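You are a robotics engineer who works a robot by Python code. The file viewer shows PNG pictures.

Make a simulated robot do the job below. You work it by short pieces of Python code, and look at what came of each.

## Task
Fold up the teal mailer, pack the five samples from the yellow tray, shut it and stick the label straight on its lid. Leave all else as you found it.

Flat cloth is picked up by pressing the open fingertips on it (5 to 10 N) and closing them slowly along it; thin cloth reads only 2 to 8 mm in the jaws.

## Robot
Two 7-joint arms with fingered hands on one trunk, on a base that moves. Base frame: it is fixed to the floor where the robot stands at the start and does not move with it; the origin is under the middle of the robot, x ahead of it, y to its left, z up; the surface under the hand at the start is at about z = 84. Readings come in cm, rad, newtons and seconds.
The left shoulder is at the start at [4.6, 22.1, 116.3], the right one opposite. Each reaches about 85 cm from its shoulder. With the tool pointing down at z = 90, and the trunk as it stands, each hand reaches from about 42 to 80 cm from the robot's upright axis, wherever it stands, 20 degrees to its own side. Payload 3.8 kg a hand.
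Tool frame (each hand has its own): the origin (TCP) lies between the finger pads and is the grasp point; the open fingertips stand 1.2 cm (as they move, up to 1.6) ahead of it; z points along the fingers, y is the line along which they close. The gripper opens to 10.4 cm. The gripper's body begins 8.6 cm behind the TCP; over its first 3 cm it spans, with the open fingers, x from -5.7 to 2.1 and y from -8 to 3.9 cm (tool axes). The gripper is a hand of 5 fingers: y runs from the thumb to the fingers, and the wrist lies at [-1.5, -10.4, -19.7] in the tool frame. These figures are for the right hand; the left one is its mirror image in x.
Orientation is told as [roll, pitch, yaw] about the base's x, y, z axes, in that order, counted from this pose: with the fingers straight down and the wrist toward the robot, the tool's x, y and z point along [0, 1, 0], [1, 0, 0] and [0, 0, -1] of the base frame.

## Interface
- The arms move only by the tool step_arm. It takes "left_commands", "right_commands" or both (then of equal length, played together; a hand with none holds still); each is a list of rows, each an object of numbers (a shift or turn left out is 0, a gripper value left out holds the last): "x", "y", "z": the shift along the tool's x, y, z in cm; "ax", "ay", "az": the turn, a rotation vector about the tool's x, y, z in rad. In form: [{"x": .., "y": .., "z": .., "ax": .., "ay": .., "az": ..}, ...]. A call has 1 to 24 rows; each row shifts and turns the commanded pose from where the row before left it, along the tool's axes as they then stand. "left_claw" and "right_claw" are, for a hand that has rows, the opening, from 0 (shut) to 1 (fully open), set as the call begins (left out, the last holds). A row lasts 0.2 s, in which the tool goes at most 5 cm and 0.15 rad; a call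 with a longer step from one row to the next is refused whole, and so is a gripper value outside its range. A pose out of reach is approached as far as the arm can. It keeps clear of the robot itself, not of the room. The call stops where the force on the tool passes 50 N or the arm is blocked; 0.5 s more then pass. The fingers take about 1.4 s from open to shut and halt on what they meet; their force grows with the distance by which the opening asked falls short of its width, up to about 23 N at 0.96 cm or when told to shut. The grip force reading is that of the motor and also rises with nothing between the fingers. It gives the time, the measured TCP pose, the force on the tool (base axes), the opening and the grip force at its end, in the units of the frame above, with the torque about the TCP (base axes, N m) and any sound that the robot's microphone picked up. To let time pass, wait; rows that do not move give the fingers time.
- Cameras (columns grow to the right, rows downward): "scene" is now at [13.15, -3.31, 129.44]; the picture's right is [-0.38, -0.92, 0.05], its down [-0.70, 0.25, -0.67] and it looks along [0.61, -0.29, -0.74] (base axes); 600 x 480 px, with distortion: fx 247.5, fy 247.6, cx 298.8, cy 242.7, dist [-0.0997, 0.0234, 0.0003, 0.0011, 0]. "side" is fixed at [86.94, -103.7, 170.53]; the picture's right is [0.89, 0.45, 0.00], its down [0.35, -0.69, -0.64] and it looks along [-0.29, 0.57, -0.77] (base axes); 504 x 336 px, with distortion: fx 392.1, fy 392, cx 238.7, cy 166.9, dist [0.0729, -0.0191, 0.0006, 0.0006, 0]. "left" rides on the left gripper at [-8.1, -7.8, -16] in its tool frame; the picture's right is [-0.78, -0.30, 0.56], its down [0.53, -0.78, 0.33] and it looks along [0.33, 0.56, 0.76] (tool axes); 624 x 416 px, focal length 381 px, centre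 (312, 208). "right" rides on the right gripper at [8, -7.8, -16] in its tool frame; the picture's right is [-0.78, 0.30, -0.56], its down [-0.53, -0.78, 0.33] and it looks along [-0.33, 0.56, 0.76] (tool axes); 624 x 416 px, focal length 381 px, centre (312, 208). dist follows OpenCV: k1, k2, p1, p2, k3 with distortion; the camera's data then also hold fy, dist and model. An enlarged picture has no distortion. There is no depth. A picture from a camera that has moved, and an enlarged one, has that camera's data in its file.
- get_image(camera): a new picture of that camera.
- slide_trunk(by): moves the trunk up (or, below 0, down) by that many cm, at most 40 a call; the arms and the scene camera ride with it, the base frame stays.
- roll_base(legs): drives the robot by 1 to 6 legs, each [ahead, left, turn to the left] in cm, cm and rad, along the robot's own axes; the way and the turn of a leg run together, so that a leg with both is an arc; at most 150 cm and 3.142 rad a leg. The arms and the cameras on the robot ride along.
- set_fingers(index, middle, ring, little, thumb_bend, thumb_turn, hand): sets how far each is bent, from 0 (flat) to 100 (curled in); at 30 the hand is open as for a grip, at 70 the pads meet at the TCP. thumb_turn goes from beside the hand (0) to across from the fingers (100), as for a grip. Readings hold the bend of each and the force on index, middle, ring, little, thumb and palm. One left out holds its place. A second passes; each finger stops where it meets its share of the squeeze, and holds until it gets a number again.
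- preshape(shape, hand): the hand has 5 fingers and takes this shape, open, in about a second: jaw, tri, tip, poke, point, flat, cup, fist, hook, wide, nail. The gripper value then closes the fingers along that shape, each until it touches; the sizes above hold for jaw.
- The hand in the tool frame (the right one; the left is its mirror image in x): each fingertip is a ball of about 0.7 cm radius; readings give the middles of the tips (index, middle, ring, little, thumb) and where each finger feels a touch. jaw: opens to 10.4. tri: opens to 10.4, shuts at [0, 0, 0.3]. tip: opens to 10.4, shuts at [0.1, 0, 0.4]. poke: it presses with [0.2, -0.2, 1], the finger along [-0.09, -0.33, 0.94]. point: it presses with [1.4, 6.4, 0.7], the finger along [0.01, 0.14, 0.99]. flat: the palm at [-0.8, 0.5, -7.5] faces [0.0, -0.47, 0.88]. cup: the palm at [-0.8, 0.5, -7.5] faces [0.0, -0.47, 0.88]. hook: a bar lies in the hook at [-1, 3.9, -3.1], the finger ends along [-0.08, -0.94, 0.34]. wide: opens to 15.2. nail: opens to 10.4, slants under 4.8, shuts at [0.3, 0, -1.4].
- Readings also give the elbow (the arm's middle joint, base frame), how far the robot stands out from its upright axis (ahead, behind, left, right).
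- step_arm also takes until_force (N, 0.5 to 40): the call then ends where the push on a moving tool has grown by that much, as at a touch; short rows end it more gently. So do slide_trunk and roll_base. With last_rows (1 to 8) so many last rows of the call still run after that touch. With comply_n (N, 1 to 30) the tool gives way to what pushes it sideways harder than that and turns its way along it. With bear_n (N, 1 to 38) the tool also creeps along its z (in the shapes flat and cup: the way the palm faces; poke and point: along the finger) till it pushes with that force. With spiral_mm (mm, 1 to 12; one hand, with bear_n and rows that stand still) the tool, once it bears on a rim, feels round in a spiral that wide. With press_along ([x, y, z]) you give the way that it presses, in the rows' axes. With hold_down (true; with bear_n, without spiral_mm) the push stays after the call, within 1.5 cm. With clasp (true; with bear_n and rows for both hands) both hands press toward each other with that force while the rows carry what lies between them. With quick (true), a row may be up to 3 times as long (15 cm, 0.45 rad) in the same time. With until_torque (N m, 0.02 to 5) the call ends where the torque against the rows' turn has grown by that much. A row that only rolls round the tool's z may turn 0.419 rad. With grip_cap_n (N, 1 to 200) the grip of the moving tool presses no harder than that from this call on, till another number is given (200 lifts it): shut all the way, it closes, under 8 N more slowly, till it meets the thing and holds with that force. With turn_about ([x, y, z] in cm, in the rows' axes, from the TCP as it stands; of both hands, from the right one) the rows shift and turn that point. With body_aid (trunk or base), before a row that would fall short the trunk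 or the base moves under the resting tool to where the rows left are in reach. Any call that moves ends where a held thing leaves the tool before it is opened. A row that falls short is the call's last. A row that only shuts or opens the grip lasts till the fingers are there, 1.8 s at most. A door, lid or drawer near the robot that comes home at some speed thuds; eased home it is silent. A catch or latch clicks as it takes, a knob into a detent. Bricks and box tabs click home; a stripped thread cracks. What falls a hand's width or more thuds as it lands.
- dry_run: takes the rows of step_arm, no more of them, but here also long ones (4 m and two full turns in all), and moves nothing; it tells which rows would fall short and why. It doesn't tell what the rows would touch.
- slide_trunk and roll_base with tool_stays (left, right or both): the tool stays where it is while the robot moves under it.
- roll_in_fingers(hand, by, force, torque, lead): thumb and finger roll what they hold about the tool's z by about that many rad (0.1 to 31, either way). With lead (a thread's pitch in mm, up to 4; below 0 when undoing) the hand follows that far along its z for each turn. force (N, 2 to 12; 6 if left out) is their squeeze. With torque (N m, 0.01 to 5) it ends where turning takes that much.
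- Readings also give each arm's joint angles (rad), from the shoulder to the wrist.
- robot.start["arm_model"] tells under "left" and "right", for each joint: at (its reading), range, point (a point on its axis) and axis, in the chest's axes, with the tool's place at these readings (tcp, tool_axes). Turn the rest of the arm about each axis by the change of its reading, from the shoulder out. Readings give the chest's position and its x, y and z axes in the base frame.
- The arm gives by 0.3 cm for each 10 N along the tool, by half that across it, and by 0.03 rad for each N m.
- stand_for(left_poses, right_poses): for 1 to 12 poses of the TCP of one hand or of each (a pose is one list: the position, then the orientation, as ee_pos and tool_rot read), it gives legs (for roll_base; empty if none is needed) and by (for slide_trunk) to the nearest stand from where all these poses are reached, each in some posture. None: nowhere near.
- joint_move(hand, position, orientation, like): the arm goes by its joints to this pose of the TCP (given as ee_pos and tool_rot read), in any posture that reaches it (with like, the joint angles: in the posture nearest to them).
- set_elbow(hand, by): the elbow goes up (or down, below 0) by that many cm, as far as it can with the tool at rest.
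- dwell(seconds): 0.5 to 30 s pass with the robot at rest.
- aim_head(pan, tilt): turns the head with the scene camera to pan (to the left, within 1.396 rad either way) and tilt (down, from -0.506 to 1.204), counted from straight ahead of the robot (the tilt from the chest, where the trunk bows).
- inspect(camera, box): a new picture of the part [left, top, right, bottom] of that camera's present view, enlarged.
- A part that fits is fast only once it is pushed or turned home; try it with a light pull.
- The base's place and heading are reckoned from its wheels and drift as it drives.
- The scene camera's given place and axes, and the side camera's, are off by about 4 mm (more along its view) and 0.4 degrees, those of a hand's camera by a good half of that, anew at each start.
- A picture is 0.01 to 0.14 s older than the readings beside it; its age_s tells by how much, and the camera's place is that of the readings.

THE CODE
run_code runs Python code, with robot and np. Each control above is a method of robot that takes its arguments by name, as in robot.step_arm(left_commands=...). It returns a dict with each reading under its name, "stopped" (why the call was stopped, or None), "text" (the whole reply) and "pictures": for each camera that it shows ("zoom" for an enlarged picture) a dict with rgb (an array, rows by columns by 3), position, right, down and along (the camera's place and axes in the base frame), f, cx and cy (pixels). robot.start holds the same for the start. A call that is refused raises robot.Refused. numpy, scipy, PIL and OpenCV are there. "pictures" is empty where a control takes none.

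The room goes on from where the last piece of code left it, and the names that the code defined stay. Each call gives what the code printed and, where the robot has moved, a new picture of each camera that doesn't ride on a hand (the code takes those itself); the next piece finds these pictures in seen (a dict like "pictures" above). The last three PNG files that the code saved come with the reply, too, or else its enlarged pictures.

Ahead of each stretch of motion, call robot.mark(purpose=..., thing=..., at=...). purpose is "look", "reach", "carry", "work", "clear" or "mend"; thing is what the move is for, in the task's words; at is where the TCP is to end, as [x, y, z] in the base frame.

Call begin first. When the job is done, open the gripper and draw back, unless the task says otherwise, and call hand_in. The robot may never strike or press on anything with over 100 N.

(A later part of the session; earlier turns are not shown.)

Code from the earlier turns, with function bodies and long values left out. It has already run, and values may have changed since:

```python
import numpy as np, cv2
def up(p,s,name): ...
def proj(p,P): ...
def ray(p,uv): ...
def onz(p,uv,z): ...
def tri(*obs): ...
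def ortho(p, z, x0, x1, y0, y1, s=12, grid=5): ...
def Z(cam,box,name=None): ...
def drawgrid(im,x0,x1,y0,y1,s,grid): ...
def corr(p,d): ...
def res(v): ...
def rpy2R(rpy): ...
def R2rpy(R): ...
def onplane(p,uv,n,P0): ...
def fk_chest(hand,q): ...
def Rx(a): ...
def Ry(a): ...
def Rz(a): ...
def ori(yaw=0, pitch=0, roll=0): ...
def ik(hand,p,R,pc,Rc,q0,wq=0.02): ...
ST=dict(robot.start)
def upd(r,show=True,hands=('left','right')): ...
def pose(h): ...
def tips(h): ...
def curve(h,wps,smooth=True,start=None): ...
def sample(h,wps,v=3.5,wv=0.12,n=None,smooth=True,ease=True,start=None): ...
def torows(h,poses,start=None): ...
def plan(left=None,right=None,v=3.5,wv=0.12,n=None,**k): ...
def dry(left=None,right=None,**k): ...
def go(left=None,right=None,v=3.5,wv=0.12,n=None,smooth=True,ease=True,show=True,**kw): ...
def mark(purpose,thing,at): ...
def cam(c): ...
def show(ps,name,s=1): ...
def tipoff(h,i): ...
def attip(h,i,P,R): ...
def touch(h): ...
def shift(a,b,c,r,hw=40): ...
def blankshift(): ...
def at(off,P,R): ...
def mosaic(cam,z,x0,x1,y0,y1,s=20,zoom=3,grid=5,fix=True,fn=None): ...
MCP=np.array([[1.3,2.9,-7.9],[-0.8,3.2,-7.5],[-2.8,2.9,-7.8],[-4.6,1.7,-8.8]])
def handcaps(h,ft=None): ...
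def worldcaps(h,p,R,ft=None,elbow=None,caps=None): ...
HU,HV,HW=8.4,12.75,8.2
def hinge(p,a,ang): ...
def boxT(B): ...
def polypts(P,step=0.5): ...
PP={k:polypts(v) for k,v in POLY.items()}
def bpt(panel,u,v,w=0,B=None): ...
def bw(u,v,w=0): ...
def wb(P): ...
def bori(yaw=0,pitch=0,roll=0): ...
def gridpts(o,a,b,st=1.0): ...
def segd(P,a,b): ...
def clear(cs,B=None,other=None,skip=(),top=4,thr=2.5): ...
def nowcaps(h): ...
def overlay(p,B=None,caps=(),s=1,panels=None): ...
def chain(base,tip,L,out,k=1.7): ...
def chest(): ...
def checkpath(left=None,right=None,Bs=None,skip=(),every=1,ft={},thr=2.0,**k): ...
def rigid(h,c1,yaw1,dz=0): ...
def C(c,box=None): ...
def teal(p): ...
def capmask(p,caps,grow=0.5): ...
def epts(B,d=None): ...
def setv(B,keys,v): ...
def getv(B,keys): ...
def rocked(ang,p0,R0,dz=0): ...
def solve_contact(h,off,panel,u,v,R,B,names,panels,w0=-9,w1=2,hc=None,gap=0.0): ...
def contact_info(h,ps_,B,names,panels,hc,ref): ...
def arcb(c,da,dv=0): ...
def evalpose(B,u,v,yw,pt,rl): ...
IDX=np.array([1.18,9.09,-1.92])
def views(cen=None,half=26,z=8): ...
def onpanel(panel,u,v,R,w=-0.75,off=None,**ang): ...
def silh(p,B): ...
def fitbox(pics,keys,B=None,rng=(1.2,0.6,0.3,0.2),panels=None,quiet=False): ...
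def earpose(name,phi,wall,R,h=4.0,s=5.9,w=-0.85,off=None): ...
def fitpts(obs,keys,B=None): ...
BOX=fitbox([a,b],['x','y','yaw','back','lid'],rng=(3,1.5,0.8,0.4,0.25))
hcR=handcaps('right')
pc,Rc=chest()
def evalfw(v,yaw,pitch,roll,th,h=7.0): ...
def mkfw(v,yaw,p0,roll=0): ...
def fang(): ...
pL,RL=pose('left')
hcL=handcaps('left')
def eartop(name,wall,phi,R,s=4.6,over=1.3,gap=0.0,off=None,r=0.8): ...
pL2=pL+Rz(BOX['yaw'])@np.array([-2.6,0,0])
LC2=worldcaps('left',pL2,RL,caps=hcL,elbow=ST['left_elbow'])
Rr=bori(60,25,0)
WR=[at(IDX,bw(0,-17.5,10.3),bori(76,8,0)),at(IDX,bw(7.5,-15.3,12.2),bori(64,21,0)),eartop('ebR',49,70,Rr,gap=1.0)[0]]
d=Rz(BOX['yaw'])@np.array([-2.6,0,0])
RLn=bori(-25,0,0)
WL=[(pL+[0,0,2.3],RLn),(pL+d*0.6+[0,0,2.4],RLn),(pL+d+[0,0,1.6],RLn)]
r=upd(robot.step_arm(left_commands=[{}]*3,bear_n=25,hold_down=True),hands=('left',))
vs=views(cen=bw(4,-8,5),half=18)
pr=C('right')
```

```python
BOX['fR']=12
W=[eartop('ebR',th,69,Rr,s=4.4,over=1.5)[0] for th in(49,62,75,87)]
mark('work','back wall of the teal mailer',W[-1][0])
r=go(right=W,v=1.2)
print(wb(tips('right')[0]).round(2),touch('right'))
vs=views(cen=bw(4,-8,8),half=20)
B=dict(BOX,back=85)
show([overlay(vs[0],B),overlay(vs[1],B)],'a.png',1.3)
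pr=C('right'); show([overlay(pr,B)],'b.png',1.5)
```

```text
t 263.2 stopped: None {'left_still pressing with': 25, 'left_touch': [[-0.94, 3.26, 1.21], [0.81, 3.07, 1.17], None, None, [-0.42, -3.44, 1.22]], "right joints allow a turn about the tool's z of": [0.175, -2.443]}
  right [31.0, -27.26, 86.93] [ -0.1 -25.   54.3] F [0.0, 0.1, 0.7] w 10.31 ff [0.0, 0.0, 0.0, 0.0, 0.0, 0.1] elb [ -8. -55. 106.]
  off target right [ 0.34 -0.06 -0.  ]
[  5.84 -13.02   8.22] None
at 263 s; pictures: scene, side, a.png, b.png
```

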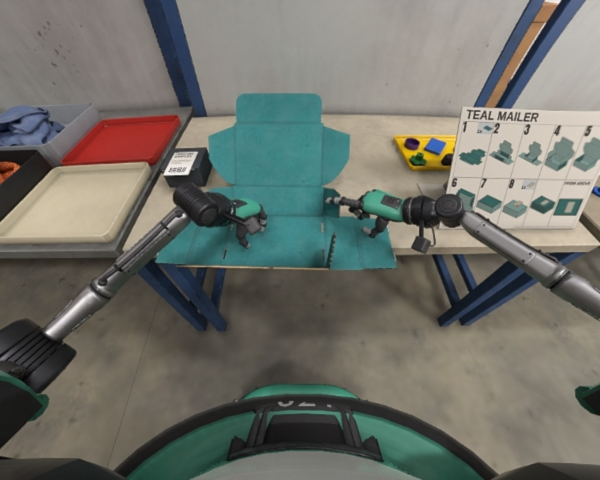

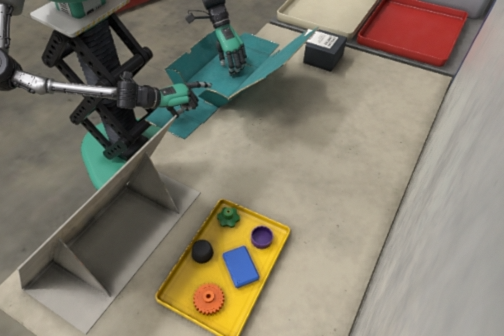

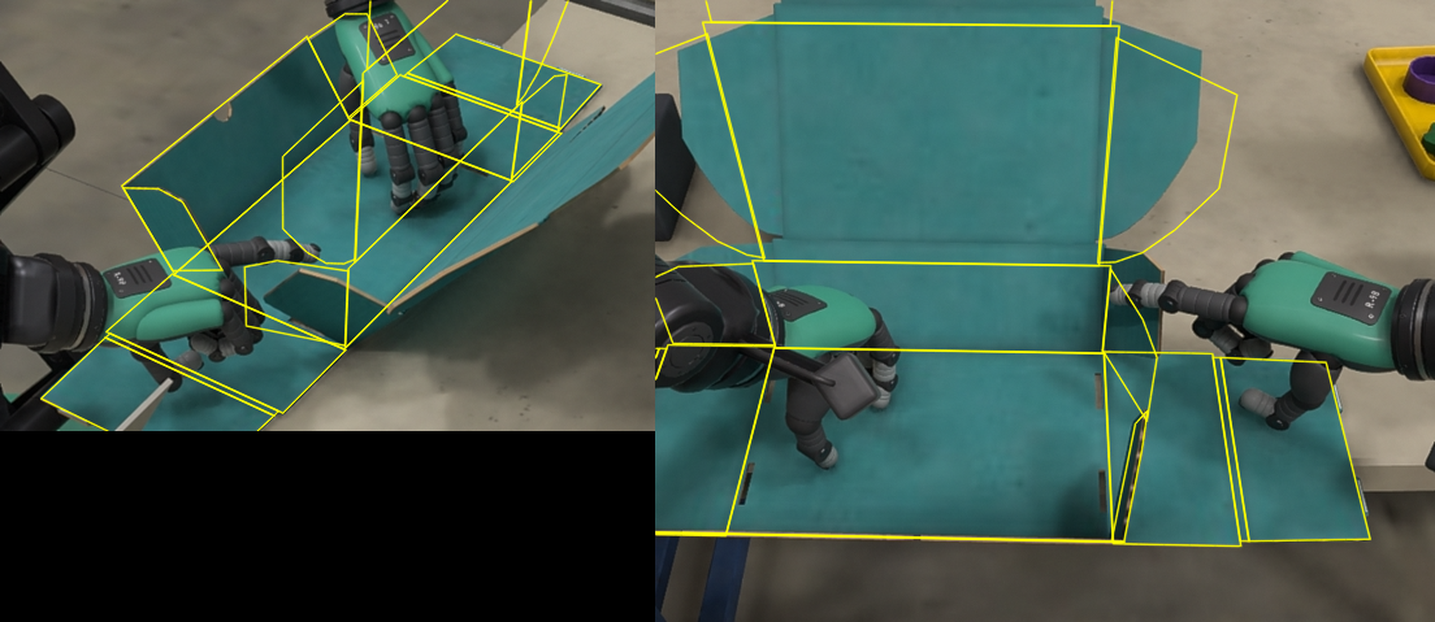

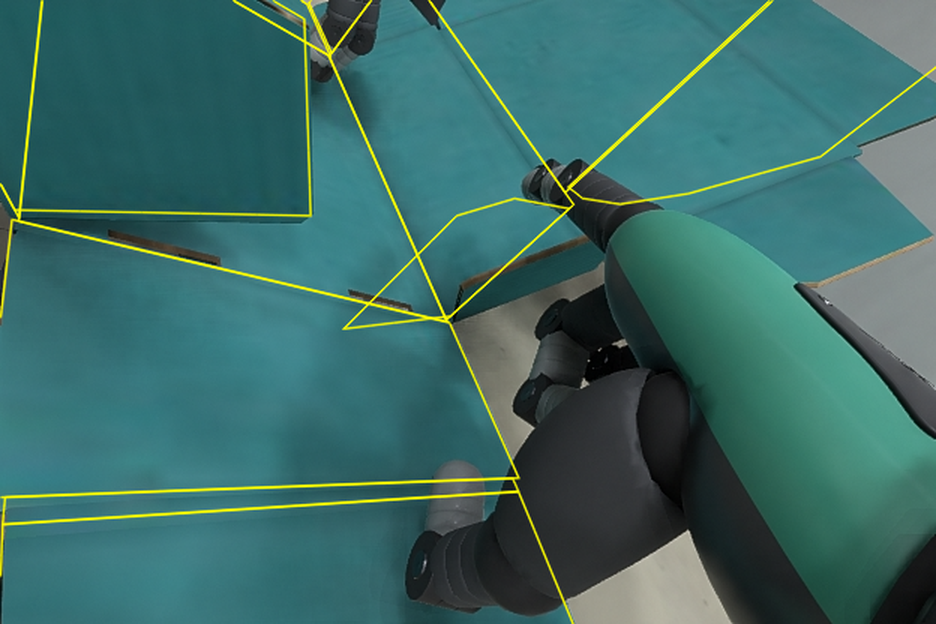

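```python
def corner(wall,R,h=6.8,over=1.4,gap=0.0,r=1.0,dv=0):
    B=dict(BOX,back=wall); e=bpt('back',HU+h,-12.75+dv,-r-gap,B)
    d=R@(np.array(IDX)-MCP[0]); d/=np.linalg.norm(d)
    return at(IDX,e+d*over,R),B
vs2=views(cen=bw(6,-12,6),half=12); show([overlay(vs2[0]),overlay(vs2[1])],'a.png',1.3)
LC=nowcaps('left'); pc,Rc=chest()
for yaw,pt,rl in((70,12,0),(70,8,-10),(76,10,0),(62,10,0)):
    print(yaw,pt,rl)
    for th in(49,62,75,88):
        (p,R),B=corner(th,bori(yaw,pt,rl))
        q,e,el,wr=ik('right',p,R,pc,Rc,np.array(ST['right_joint angles']))
        print('  ',th,wb(p+R@IDX).round(1),round(e,2),round(q[3],2),clear(worldcaps('right',p,R,elbow=el,caps=hcR),B,other=LC,skip=(('f0c','back'),('f0c','ebR')),thr=2.5,top=5))
```

```text
70 12 0
   49 [ 14.  -11.6   3.7] 0.0 0.89 [(-0.3, 'f0b', 'back'), (-0.3, 'f0b', 'ebR'), (0.3, 'thc', 'table'), (0.6, 'f0b', 'fR'), (0.6, 'f0b', 'lid')]
   62 [ 12.9 -11.6   4.8] 0.0 1.01 [(-0.3, 'f0b', 'back'), (-0.3, 'f0b', 'ebR'), (0.4, 'f0a', 'fR'), (0.6, 'f0b', 'lid'), (1.4, 'thc', 'table')]
   75 [ 11.6 -11.6   5.6] 0.0 1.13 [(-0.2, 'f0b', 'back'), (-0.2, 'f0b', 'ebR'), (0.2, 'f0a', 'fR'), (0.7, 'f0b', 'lid'), (1.9, 'thc', 'iR')]
   88 [ 10.1 -11.6   6. ] 0.0 1.24 [(-0.1, 'f0b', 'back'), (-0.1, 'f0b', 'ebR'), (0.1, 'f0a', 'fR'), (0.7, 'f0b', 'lid'), (2.4, 'thc', 'iR')]
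70 8 -10
   49 [ 14.2 -11.7   3.7] 0.0 1.1 [(-0.5, 'f0b', 'ebR'), (-0.4, 'f0b', 'back'), (0.5, 'f0b', 'fR'), (0.6, 'f0b', 'lid'), (1.2, 'thc', 'table')]
   62 [ 13.  -11.7   4.7] 0.0 1.2 [(-0.4, 'f0b', 'back'), (-0.4, 'f0b', 'ebR'), (0.4, 'f0a', 'fR'), (0.6, 'f0b', 'lid'), (2.3, 'thc', 'table')]
   75 [ 11.7 -11.7   5.5] 0.0 1.3 [(-0.3, 'f0b', 'back'), (-0.3, 'f0b', 'ebR'), (0.0, 'f0a', 'fR'), (0.6, 'f0b', 'lid')]
   88 [ 10.2 -11.7   6. ] 0.0 1.39 [(-0.2, 'f0a', 'fR'), (-0.2, 'f0b', 'back'), (-0.2, 'f0b', 'ebR'), (0.6, 'f0b', 'lid')]
76 10 0
   49 [ 13.9 -11.6   3.7] 0.0 0.67 [(-0.3, 'f0b', 'back'), (-0.3, 'f0b', 'ebR'), (0.5, 'f0b', 'fR'), (0.6, 'f0b', 'lid'), (0.7, 'thc', 'table')]
   62 [ 12.8 -11.6   4.8] 0.0 0.84 [(-0.3, 'f0b', 'back'), (-0.3, 'f0b', 'ebR'), (0.3, 'f0a', 'fR'), (0.6, 'f0b', 'lid'), (1.7, 'thc', 'table')]
   75 [ 11.4 -11.6   5.5] 0.0 0.98 [(-0.2, 'f0b', 'back'), (-0.1, 'f0b', 'ebR'), (0.2, 'f0a', 'fR'), (0.7, 'f0b', 'lid'), (2.5, 'thc', 'table')]
   88 [  9.9 -11.6   6. ] 0.0 1.1 [(-0.1, 'f0b', 'back'), (-0.0, 'f0b', 'ebR'), (0.2, 'f0a', 'fR'), (0.7, 'f0b', 'lid')]
62 10 0
   49 [ 14.2 -11.7   3.7] 0.0 1.12 [(-0.4, 'f0b', 'back'), (-0.4, 'f0b', 'ebR'), (0.6, 'f0b', 'fR'), (0.6, 'f0b', 'lid'), (0.7, 'thc', 'table')]
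   62 [ 13.  -11.7   4.8] 0.0 1.22 [(-0.3, 'f0b', 'back'), (-0.3, 'f0b', 'ebR'), (0.4, 'f0a', 'fR'), (0.6, 'f0b', 'lid'), (1.5, 'thc', 'iR')]
   75 [ 11.7 -11.7   5.5] 0.0 1.32 [(-0.2, 'f0b', 'back'), (-0.2, 'f0b', 'ebR'), (0.1, 'f0a', 'fR'), (0.6, 'f0b', 'lid'), (2.3, 'thc', 'iR')]
   88 [ 10.2 -11.7   6. ] 0.0 1.41 [(-0.1, 'f0a', 'fR'), (-0.1, 'f0b', 'back'), (-0.1, 'f0b', 'ebR'), (0.7, 'f0b', 'lid')]
at 263 s; pictures: a.png
```

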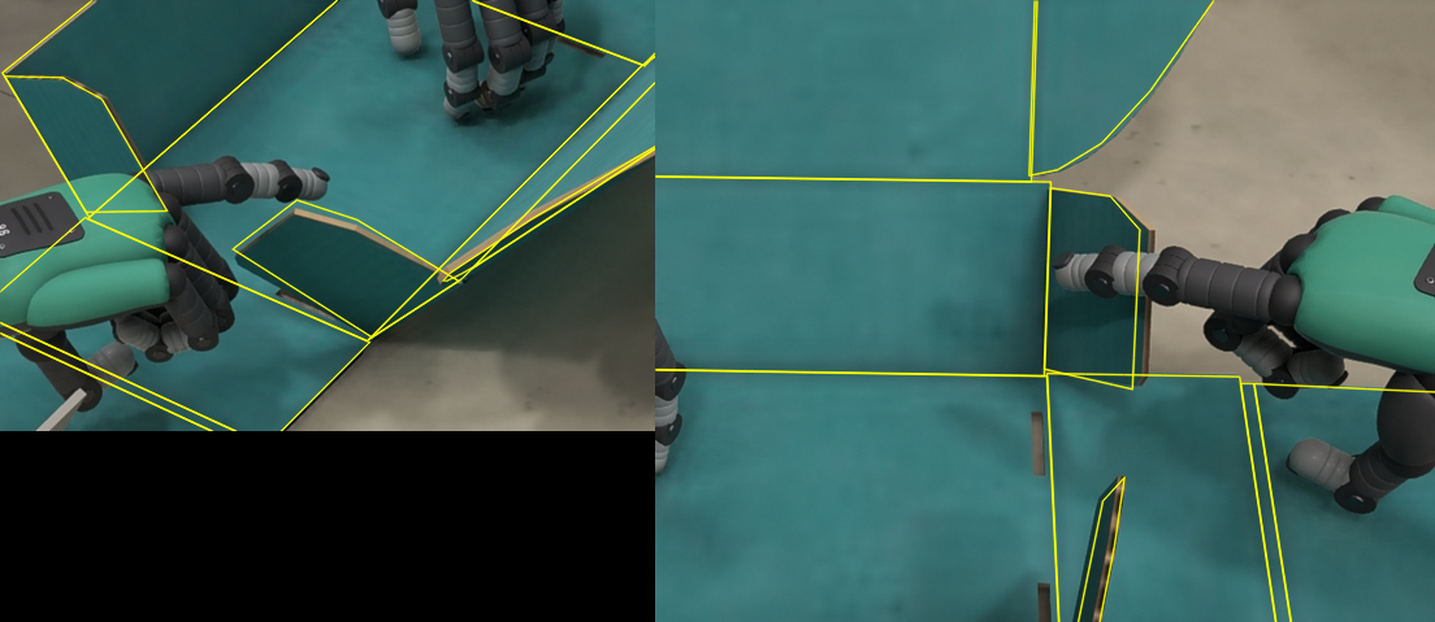

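```python
BOX.update(ebR=64,back=50)
res=[]
for yaw in(66,72):
  for pt in(4,9,14):
    for rl in(-10,0,10):
      for h in(5.4,6.0,6.6):
        m=9;who=None
        for th in(50,70,88):
            (p,R),B=corner(th,bori(yaw,pt+(th-50)*0.25,rl),h=h-(th-50)*0.01,over=1.3,gap=0.3 if th==50 else 0)
            c=clear(worldcaps('right',p,R,caps=hcR),B,skip=('back',('f0c','ebR'),('f0b','ebR')),thr=2.5,top=1)
            if c and c[0][0]<m: m=c[0][0];who=(th,c[0])
        res.append((m,yaw,pt,rl,h,who))
for x in sorted(res,key=lambda x:-x[0])[:8]: print(x)
```

```text
(0.6, 72, 4, 10, 6.0, (50, (0.6, 'f0a', 'ebR')))
(0.5, 66, 4, 10, 6.0, (50, (0.5, 'f0a', 'ebR')))
(0.5, 66, 4, 10, 6.6, (50, (0.5, 'f0a', 'ebR')))
(0.5, 66, 9, 10, 6.6, (50, (0.5, 'thc', 'table')))
(0.5, 72, 9, 0, 6.6, (50, (0.5, 'f0a', 'ebR')))
(0.5, 72, 9, 10, 6.6, (50, (0.5, 'thc', 'table')))
(0.4, 66, 9, 0, 6.6, (50, (0.4, 'f0a', 'ebR')))
(0.4, 72, 4, 10, 6.6, (50, (0.4, 'f0a', 'fR')))
at 263 s; pictures: none, as the robot has not moved
```

```python
Rc0=bori(72,5,6)
W=[at(IDX,bw(5.6,-17.8,7.8),bori(63,18,2)),at(IDX,bw(10.5,-17.5,5.4),bori(68,9,5)),at(IDX,bw(13.6,-14.6,3.6),Rc0),corner(50,Rc0,h=6.1,over=1.4,gap=0.45)[0]]
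checkpath(right=W,v=2.2,thr=0.9)
r=dry(right=W,v=2.2)
```

```text
0 right [(0.6, 'f0b', 'ebR')]
1 right [(-0.4, 'f0c', 'ebR')]
2 right [(0.5, 'f0c', 'ebR')]
8 right [(0.7, 'f0b', 'back'), (0.7, 'f0b', 'ebR')]
9 right [(-0.1, 'f0b', 'back'), (-0.1, 'f0b', 'ebR'), (0.7, 'f0a', 'fR'), (0.7, 'thc', 'table')]
10 rows: every row is in reach
right fingertips at the last pose, as now bent (base frame): [[42.5, -19.9, 87.1], [40.5, -29.8, 88.7], [41.9, -30.8, 89.3], [42.9, -31.4, 89.8], [38.4, -31.0, 85.5]]
at 263 s; pictures: scene, side
```

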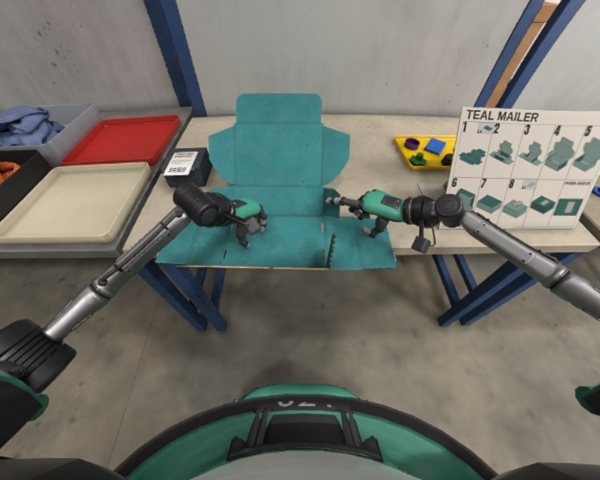

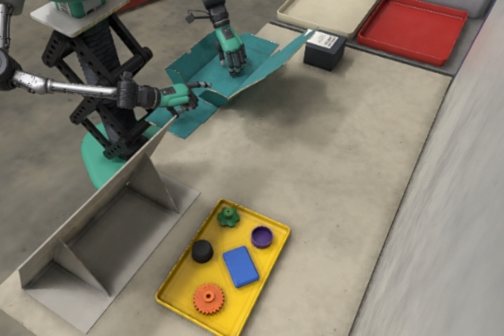

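```python
W[0]=at(IDX,bw(4.2,-17.6,8.6),bori(63,19,2)); W[1]=at(IDX,bw(10,-18,5.6),bori(68,9,5))
checkpath(right=W,v=2.2,thr=0.5)
mark('mend','back wall of the teal mailer',W[-1][0])
r=go(right=W,v=2.2)
print(wb(tips('right')[0]).round(2),touch('right'))
vs=views(cen=bw(8,-10,6),half=15)
show([overlay(vs[0]),overlay(vs[1])],'a.png',1.3)
```

```text
10 right [(-0.1, 'f0b', 'back'), (-0.1, 'f0b', 'ebR')]
t 265.9 stopped: None {'left_still pressing with': 25, 'left_touch': [[-0.94, 3.2, 1.24], [0.87, 2.9, 1.23], None, None, [-0.43, -3.55, 1.26]], "right joints allow a turn about the tool's z of": [2.793, -0.175]}
  right [39.74, -28.35, 84.19] [ 6.1 -5.2 65.7] F [-0.4, -0.8, 0.1] w 10.31 ff [0.0, 0.0, 0.1, 0.1, 0.0, 0.1] elb [  6. -43. 109.]
[ 13.87 -11.52   2.73] None
at 266 s; pictures: scene, side, a.png
```

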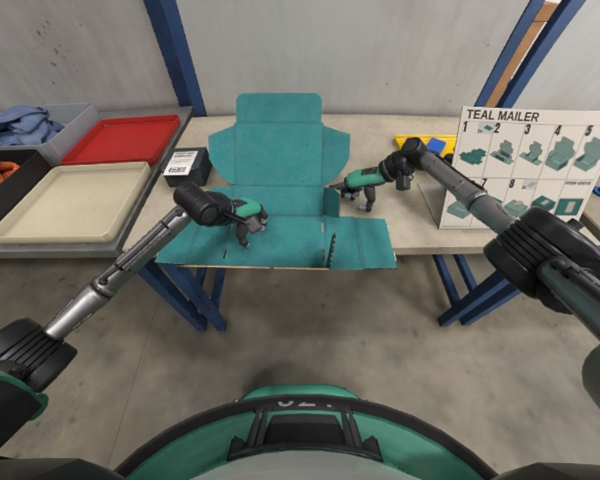

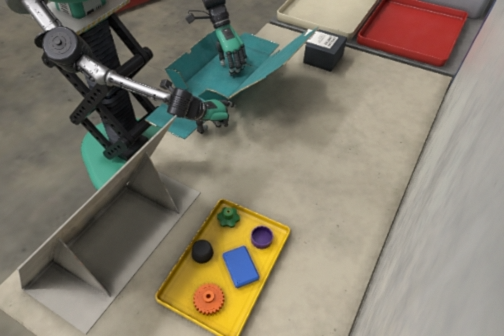

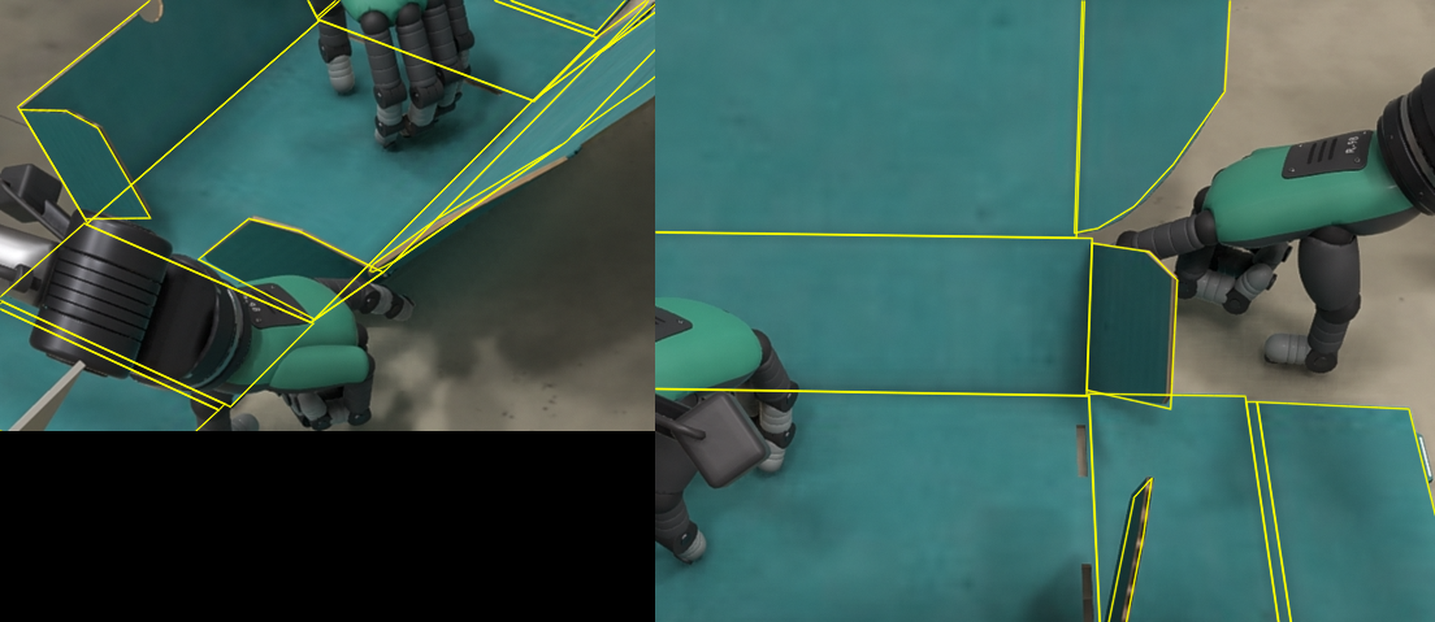

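```python
W=[corner(th,bori(72,5+(th-50)*0.25,6),h=6.1-(th-50)*0.01,over=1.4)[0] for th in(52,66,80)]
mark('work','back wall of the teal mailer',W[-1][0])
r=go(right=W,v=1.0)
print(wb(tips('right')[0]).round(2),touch('right'))
vs=views(cen=bw(4,-8,8),half=20)
B=dict(BOX,back=80)
show([overlay(vs[0],B),overlay(vs[1],B)],'a.png',1.3)
```

```text
t 267.4 stopped: None {'left_still pressing with': 25, 'left_touch': [[-1.04, 3.18, 1.16], [0.89, 2.97, 1.17], None, None, [-0.41, -3.59, 1.13]], 'right_touch': [[1.77, 8.32, -3.21], None, None, None, None], "right joints allow a turn about the tool's z of": [3.142, -0.524]}
  right [36.67, -27.86, 85.31] [  6.2 -12.3  64.7] F [0.9, -0.4, -1.0] w 10.47 ff [1.1, 0.0, 0.0, 0.0, 0.0, 0.1] elb [  2. -48. 107.]
[ 10.81 -11.6    5.08] {0: ([38.55, -20.56, 90.39], [-0.93, -0.92, 0.97])}
at 267 s; pictures: scene, side, a.png
```

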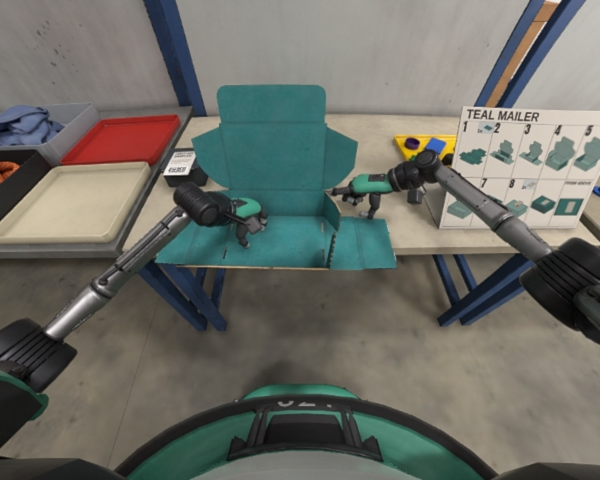

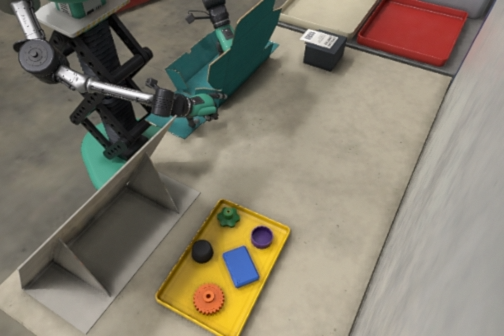

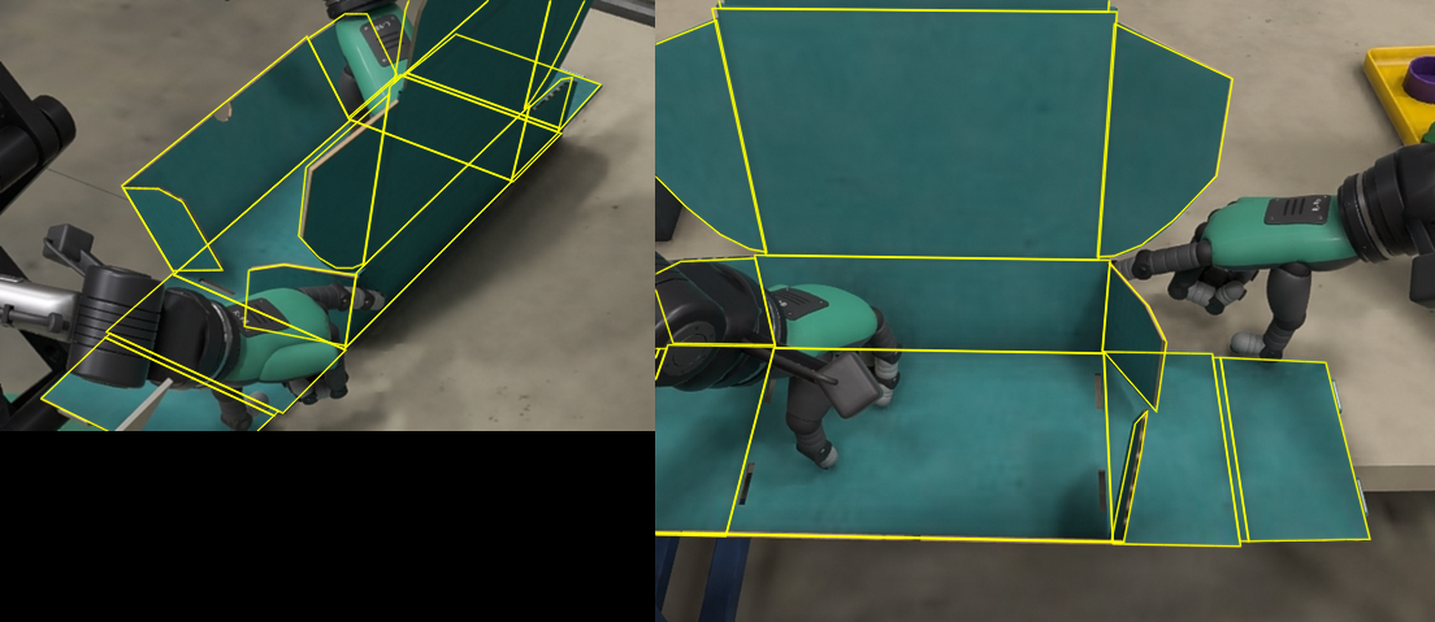

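```python
Rq=bori(72,9,6)
W1=[corner(65,Rq,h=5.9,over=1.3)[0]]
W2=[at(IDX,bw(11.6,-14.1,4.3),Rq),at(IDX,bw(8.4,-14.3,4.6),bori(73,9,4)),at(IDX,bw(4.2,-13.2,4.8),bori(76,8,0)),at(IDX,bw(3.0,-17.5,5.6),bori(75,11,0)),at(IDX,bw(-4,-25,5.5),bori(72,22,0))]
BOX['back']=70
checkpath(right=W1+W2,v=2.5,thr=1.0)
r=dry(right=W1+W2,v=2.5)
```

```text
0 right [(0.2, 'f0b', 'back'), (0.2, 'f0b', 'ebR')]
2 right [(0.6, 'f0c', 'ebR'), (0.7, 'f0c', 'back')]
3 right [(-0.4, 'f0c', 'ebR')]
4 right [(-0.9, 'f0b', 'ebR')]
5 right [(-0.8, 'f0b', 'ebR')]
6 right [(0.6, 'f0c', 'ebR')]
12 rows: every row is in reach
right fingertips at the last pose, as now bent (base frame): [[23.3, -31.3, 89.9], [21.3, -41.3, 88.8], [22.5, -42.5, 89.4], [23.4, -43.2, 89.9], [19.9, -41.7, 85.0]]
at 267 s; pictures: scene, side
```

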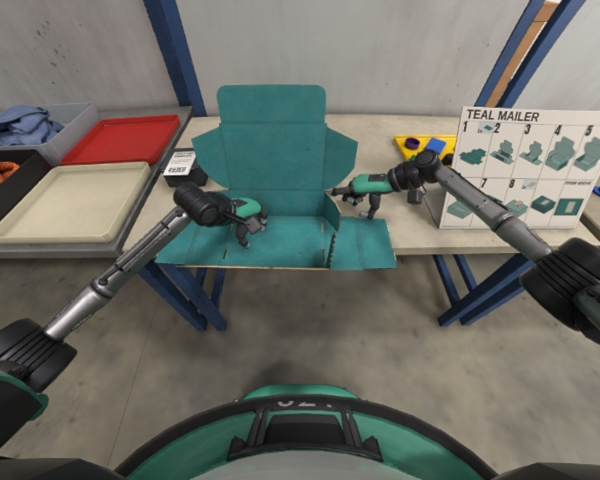

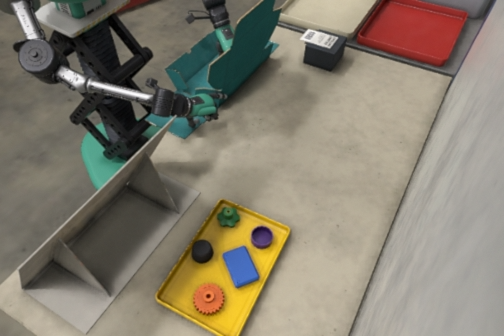

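```python
mark('clear','back wall of the teal mailer',W2[-1][0])
r=go(right=W1,n=5,show=False)
r=go(right=W2,v=2.2)
mark('reach','right side wall of the teal mailer',W2[-1][0])
r=upd(robot.preshape(shape='wide',hand='right'),hands=('right',))
print(ST['right_fingertips'],ST['right_bend'])
vs=views(cen=bw(0,-10,6),half=22)
show([overlay(vs[0]),overlay(vs[1])],'a.png',1.3)
```

```text
t 272.9 stopped: None {'left_still pressing with': 25, 'left_touch': [[-0.99, 3.2, 1.21], [0.84, 2.96, 1.24], None, None, [-0.47, -3.37, 1.16]], "right joints allow a turn about the tool's z of": [0.698, -2.094]}
  right [21.34, -39.23, 84.34] [ -0.4 -22.2  66.5] F [0.0, -0.6, -0.2] w 10.36 ff [0.1, 0.0, 0.1, 0.0, 0.0, 0.1] elb [-15. -59. 110.]
  off target right [-0.07 -0.2  -0.32]
t 273.8 stopped: None {'left_still pressing with': 25, 'left_touch': [[-1.0, 3.25, 1.2], [0.91, 2.85, 1.19], None, None, [-0.37, -3.39, 1.23]]}
  right [21.37, -39.23, 84.32] [ -0.3 -22.1  66.5] F [-0.3, -0.5, 0.0] w 15.01 ff [0.1, 0.0, 0.0, 0.1, 0.0, 0.1] elb [-15. -59. 110.]
[[0.6, 8.31, -1.41], [-1.05, 7.91, -1.1], [-2.91, 7.76, -1.29], [-4.67, 7.12, -3.02], [-0.06, -8.18, -1.31]] [14.0, 19.0, 17.0, 10.0, 0.0, 100.0]
at 274 s; pictures: scene, side, a.png
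```

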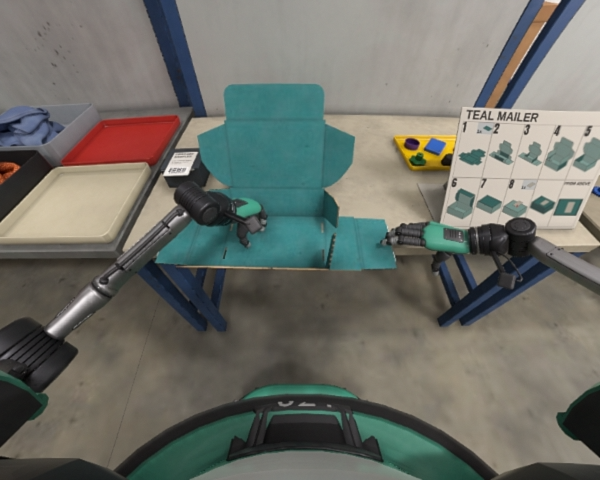

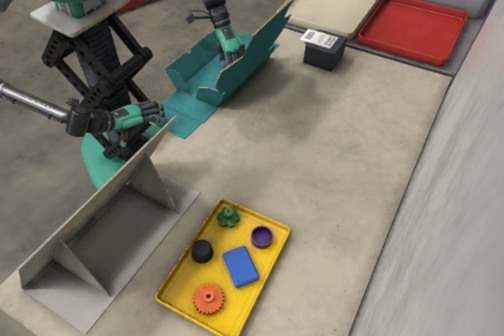

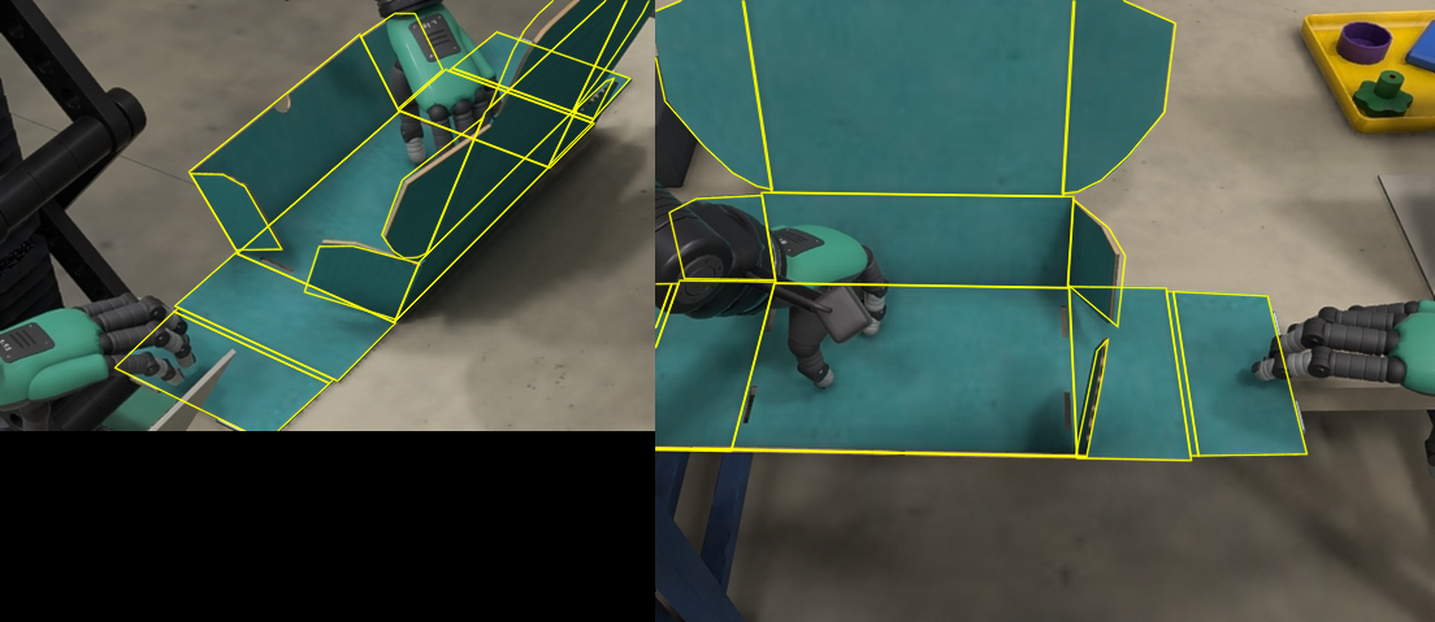

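```python
BOX.update(ebR=68)
FTW1=np.array(ST['right_fingertips'],float)
FTJ1=np.array([[0.6,5.9,0.3],[-1.1,5.9,0.4],[-2.8,6,0],[-4.3,5.7,-1.9],[0,-6,0.2]]);FTJ0=np.array([[0.6,0.7,0.4],[-1.1,0.7,0.4],[-2.7,0.8,0],[-4.2,1,-1.2],[0,-0.8,0.3]])
def ftw(op,h='right'):
    f=FTJ0+(FTJ1-FTJ0)*op/10.4 if op<=10.4 else FTJ1+(FTW1-FTJ1)*(op-10.4)/4.6
    return f*([-1,1,1] if h=='left' else [1,1,1])
def sidepose(h,sig,psi,yaw,pitch,op,u,s,B0=None,roll=0,pen=0.0):
    k='R' if h=='right' else 'L'; sg=-1 if h=='right' else 1
    B=dict(B0 or BOX,**{'s'+k:sig,'p'+k:psi/2,'i'+k:psi/2}); R=bori(-sg*yaw,pitch,-sg*roll); ft=ftw(op,h); hc=[c for c in handcaps(h,ft) if c[0][0]=='f' and c[0][1] in '0123']
    T=boxT(B)['i'+k]; P=PP['i'+k]@T[:3,:3].T+T[:3,3]
    for w in np.arange(-5,0,0.05):
        p=bpt('i'+k,u,sg*(21.65+s),w,B)-R@ft[1]
        d=[(segd(P,p+R@a,p+R@b).min()-r-0.2,n) for n,a,b,r in hc]
        if min(d)[0]<=-pen: break
    return (p,R),B,min(d)[1],w
LC=nowcaps('left'); pc,Rc=chest()
STG=[(0,0,70,44,15,-5.6,5.2),(22,0,74,44,15,-5.2,5.2),(45,0,80,40,11,-4,4.6),(68,0,86,36,7.2,-2,4.4),(90,8,90,32,7.2,-0.8,4.6),(90,45,90,26,7.2,-0.8,5.4),(90,90,90,20,7.2,-0.8,5.9),(90,115,90,10,6.6,-0.8,6.0),(90,135,90,2,5.3,-0.8,6.0),(90,160,90,0,3.2,-0.8,5.8),(90,180,90,0,1.1,-0.8,5.6)]
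for st in STG:
    B0=dict(BOX) if st[0]<60 else dict(BOX,efR=90,ebR=90) if st[1]<40 else dict(BOX,efR=90,ebR=90,front=85,back=85)
    (p,R),B,who,w=sidepose('right',*st,B0=B0)
    q,e,el,wr=ik('right',p,R,pc,Rc,np.array(ST['right_joint angles']))
    ft=ftw(st[4]); cs=worldcaps('right',p,R,ft=ft,elbow=el)
    print(st[:2],who,round(w,1),'tcp',wb(p).round(1),'mid',wb(p+R@ft[1]).round(1),'th',wb(p+R@ft[4]).round(1),round(e,1),q.round(1),clear(cs,B,other=LC,skip=('iR',),thr=1.5))
```

```text
(0, 0) f1a -3.5 tcp [ -8.3 -31.1  -9.8] mid [ -5.6 -26.8  -3.5] th [-10.5 -37.5 -14.5] 0.0 [ 0.2  0.9 -0.7  1.1  2.7 -1.1 -2.2] []
(22, 0) f1b -2.0 tcp [ -7.6 -31.   -2.9] mid [ -5.2 -26.6   3.4] th [ -9.4 -37.6  -7.6] 0.0 [ 0.2  1.  -0.5  1.3  2.6 -1.1 -2. ] []
(45, 0) f1b -1.6 tcp [ -5.9 -28.    4.6] mid [ -4.  -23.4   8.4] th [ -6.7 -32.7   0.6] 0.0 [ 0.3  1.1 -0.6  1.5  2.5 -1.1 -1.8] []
(68, 0) f1b -1.7 tcp [ -3.4 -22.9   9.5] mid [ -2.  -19.3  11.7] th [ -3.6 -26.3   6.7] 0.0 [ 0.6  1.  -0.7  1.6  2.4 -1.1 -1.5] []
(90, 8) f1c -1.0 tcp [ -1.9 -16.9  11.6] mid [ -0.8 -13.   13.6] th [ -1.9 -20.5   9.1] 0.0 [ 0.8  0.9 -0.8  1.6  2.2 -1.1 -1.3] []
(90, 45) f1c -1.0 tcp [ -1.9 -13.5  11.9] mid [-0.8 -9.4 13.4] th [ -1.9 -17.3   9.7] 0.0 [ 0.9  0.8 -0.9  1.6  2.  -1.1 -1.2] []
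(90, 90) f1c -1.0 tcp [ -1.9 -10.6   8.6] mid [-0.8 -6.4  9.7] th [ -1.9 -14.7   6.9] 0.0 [ 0.9  0.7 -1.   1.6  1.9 -1.  -1.1] [(0.9, 'thc', 'sR'), (1.0, 'thc', 'efR'), (1.3, 'thc', 'pR')]
(90, 115) f1c -1.0 tcp [ -1.9 -10.4   6.7] mid [-0.8 -6.4  7. ] th [ -1.9 -14.4   5.8] 0.0 [ 1.   0.7 -1.1  1.6  1.7 -1.1 -0.9] [(0.6, 'thc', 'sR'), (0.8, 'thc', 'efR'), (1.0, 'thb', 'pR')]
(90, 135) f1c -1.0 tcp [ -1.9 -10.6   5.3] mid [-0.8 -7.3  5. ] th [ -1.9 -14.1   4.9] 0.0 [ 1.   0.6 -1.1  1.6  1.6 -1.1 -0.8] [(0.3, 'thc', 'sR'), (0.4, 'thc', 'efR'), (0.7, 'thb', 'pR')]
(90, 160) f1c -1.0 tcp [ -1.9 -11.6   3.7] mid [-0.8 -9.3  3.3] th [ -1.9 -14.    3.4] 0.0 [ 1.   0.7 -1.2  1.6  1.6 -1.1 -0.8] [(0.2, 'thc', 'sR'), (0.4, 'thc', 'efR'), (1.0, 'thb', 'pR')]
(90, 180) f0c -1.0 tcp [ -1.9 -12.5   3.1] mid [ -0.8 -11.2   2.7] th [ -1.9 -13.8   2.8] 0.0 [ 1.   0.7 -1.2  1.6  1.6 -1.1 -0.9] [(0.1, 'thc', 'sR'), (0.2, 'thc', 'efR'), (0.8, 'f2c', 'ebR'), (0.8, 'tha', 'pR')]
at 274 s; pictures: none, as the robot has not moved
```

```python
hcR=handcaps('right'); MID=FTW1[1]
SP=[sidepose('right',*st,B0=BOX)[0] for st in STG]
RA=SP[0][1]
PRE=[at(MID,bw(-5.4,-30.6,1.8),bori(71,34,0)),at(MID,bw(-6.6,-31.8,-2.2),bori(70,42,0)),(SP[0][0]+bw(0,-1.0,-0.9)-bw(0,0,0),RA)]
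print([wb(t).round(1) for t in tips('right')])
checkpath(right=PRE,v=2.5,thr=1.2)
r=dry(right=PRE+SP[:2],v=2.5)
```

```text
[array([ -3.7, -25.9,   4.4]), array([ -2.2, -26.6,   4. ]), array([ -0.5, -27.4,   4.1]), array([  0.8, -29.1,   5.5]), array([ -7.7, -40.6,  -1.9])]
3 right [(0.3, 'f0c', 'iR')]
11 rows: every row is in reach
right fingertips at the last pose, as now bent (base frame): [[20.6, -32.3, 88.3], [22.1, -33.1, 87.8], [23.7, -33.8, 87.9], [24.7, -36.0, 88.6], [16.8, -43.5, 76.8]]
at 274 s; pictures: scene, side
```

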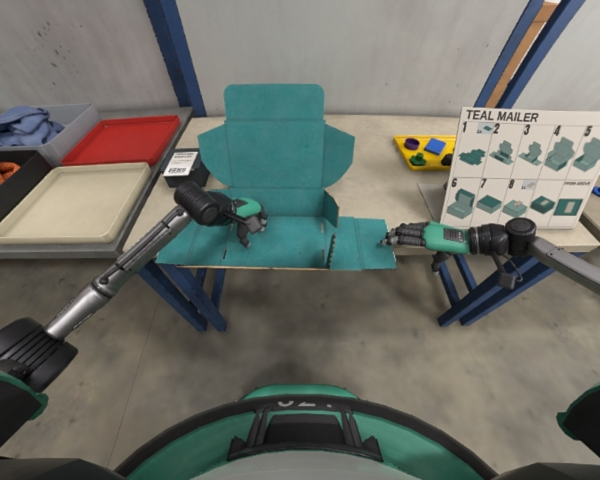

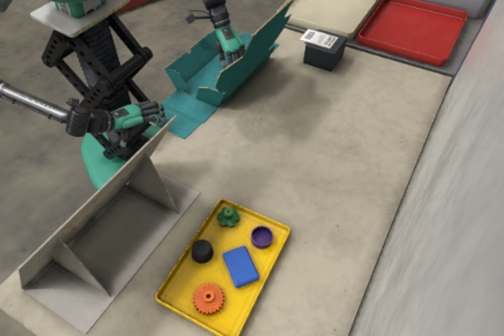

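```python
PRE=[at(MID,bw(-5.6,-31.5,2.0),bori(71,34,0)),at(MID,bw(-6.8,-32.4,-2.4),bori(70,42,0)),(SP[0][0]+bw(0,-1.2,-0.8)-bw(0,0,0),RA)]
checkpath(right=PRE,v=2.5,thr=1.0)
mark('reach','right side wall of the teal mailer',PRE[-1][0])
r=go(right=PRE,v=2.5)
vs=views(cen=bw(-2,-20,2),half=18)
show([overlay(vs[0]),overlay(vs[1])],'a.png',1.3)
```

```text
3 right [(1.0, 'f0c', 'iR')]
t 276.0 stopped: None {'left_still pressing with': 25, 'left_touch': [[-0.92, 3.13, 1.26], [0.94, 2.87, 1.19], None, None, [-0.43, -3.42, 1.24]], "right joints allow a turn about the tool's z of": [1.745, -1.396]}
  right [18.58, -38.51, 73.71] [  0.6 -43.9  64. ] F [0.3, -0.2, 0.5] w 15.18 ff [0.0, 0.0, 0.0, 0.0, 0.2, 0.0] elb [-15. -51.  99.]
at 276 s; pictures: scene, side, a.png
```

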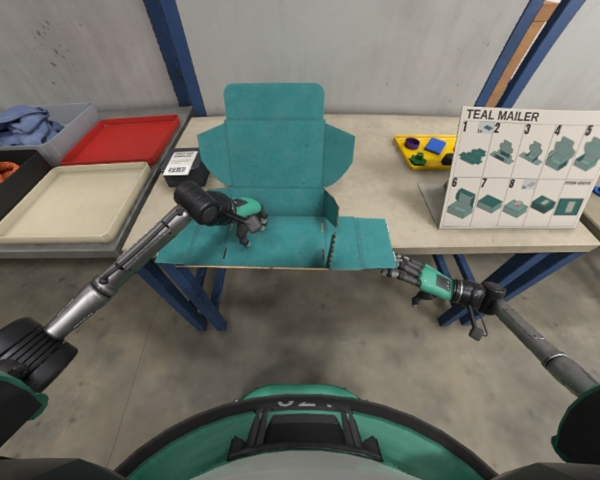

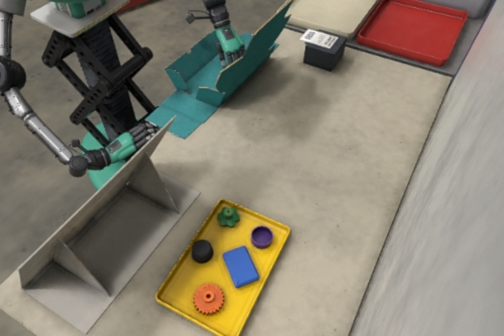

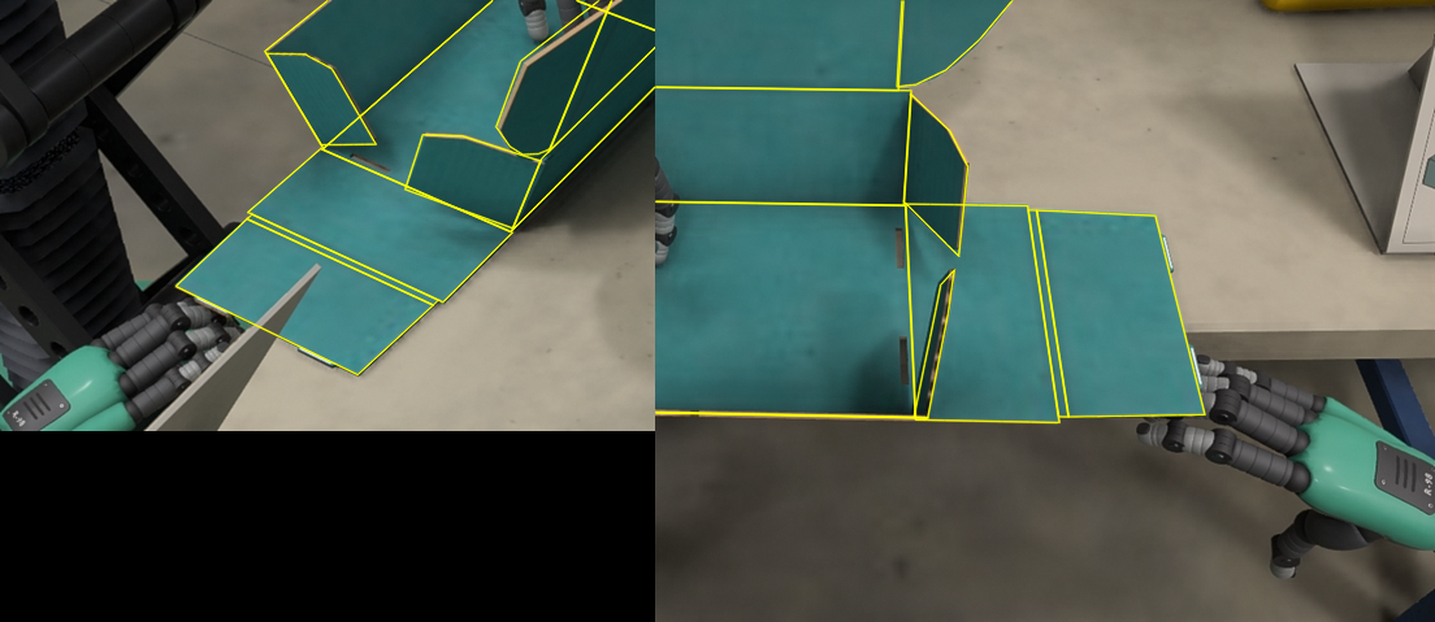

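```python
S1=[sidepose('right',*st,B0=BOX)[0] for st in [(2,0,70,44,15,-5.4,4.9),(18,0,73,44,15,-5.2,4.8),(33,0,77,43,15,-4.7,4.6)]]
S2=[sidepose('right',*st,B0=BOX)[0] for st in [(44,0,80,40,10,-4,4.4),(56,0,84,38,7.2,-2.8,4.3),(66,0,87,36,7.2,-1.8,4.3)]]
mark('work','right side wall of the teal mailer',S2[-1][0])
r=go(right=S1,v=2.5); print(touch('right'))
if not r['stopped']:
    r=go(right=S2,v=2.0,right_claw=0.47); print(touch('right'),ST['right_fingertips'])
vs=views(cen=bw(0,-12,6),half=18)
B=dict(BOX,sR=66)
show([overlay(vs[0],B),overlay(vs[1],B)],'a.png',1.3)
pr=C('right'); show([overlay(pr,B)],'b.png',1.5)
```

```text
t 277.8 stopped: None {'left_still pressing with': 25, 'left_touch': [[-0.91, 3.22, 1.24], [0.85, 2.9, 1.16], None, None, [-0.44, -3.37, 1.17]], 'right_touch': [None, [-0.89, 9.39, -3.09], None, None, None], "right joints allow a turn about the tool's z of": [1.396, -1.745]}
  right [20.13, -35.77, 84.21] [ -0.5 -43.1  71.3] F [0.6, 0.0, -1.8] w 15.13 ff [0.0, 1.2, 0.1, 0.1, 0.0, 0.1] elb [-16. -55. 103.]
{1: ([22.47, -31.55, 92.89], [-0.39, -0.22, 2.11])}
t 279.9 stopped: None {'left_still pressing with': 25, 'left_touch': [[-1.02, 3.22, 1.17], [0.94, 2.98, 1.22], None, None, [-0.29, -3.85, 1.19]], 'right_touch': [None, [-1.15, 5.87, -0.57], None, None, None], "right joints allow a turn about the tool's z of": [0.873, -1.92]}
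  right [24.3, -29.78, 93.61] [  0.2 -36.1  81.1] F [0.0, -1.6, -0.1] w 6.27 ff [0.1, 0.8, 0.0, 0.1, 0.1, 0.0] elb [-10. -55. 105.]
{1: ([26.12, -25.6, 97.53], [0.26, 1.05, 1.99])} [[0.61, 3.74, 0.4], [-1.06, 3.83, 0.4], [-2.7, 4.35, -0.03], [-4.34, 4.55, -1.24], [0.03, -3.66, 0.3]]
at 280 s; pictures: scene, side, a.png, b.png
```

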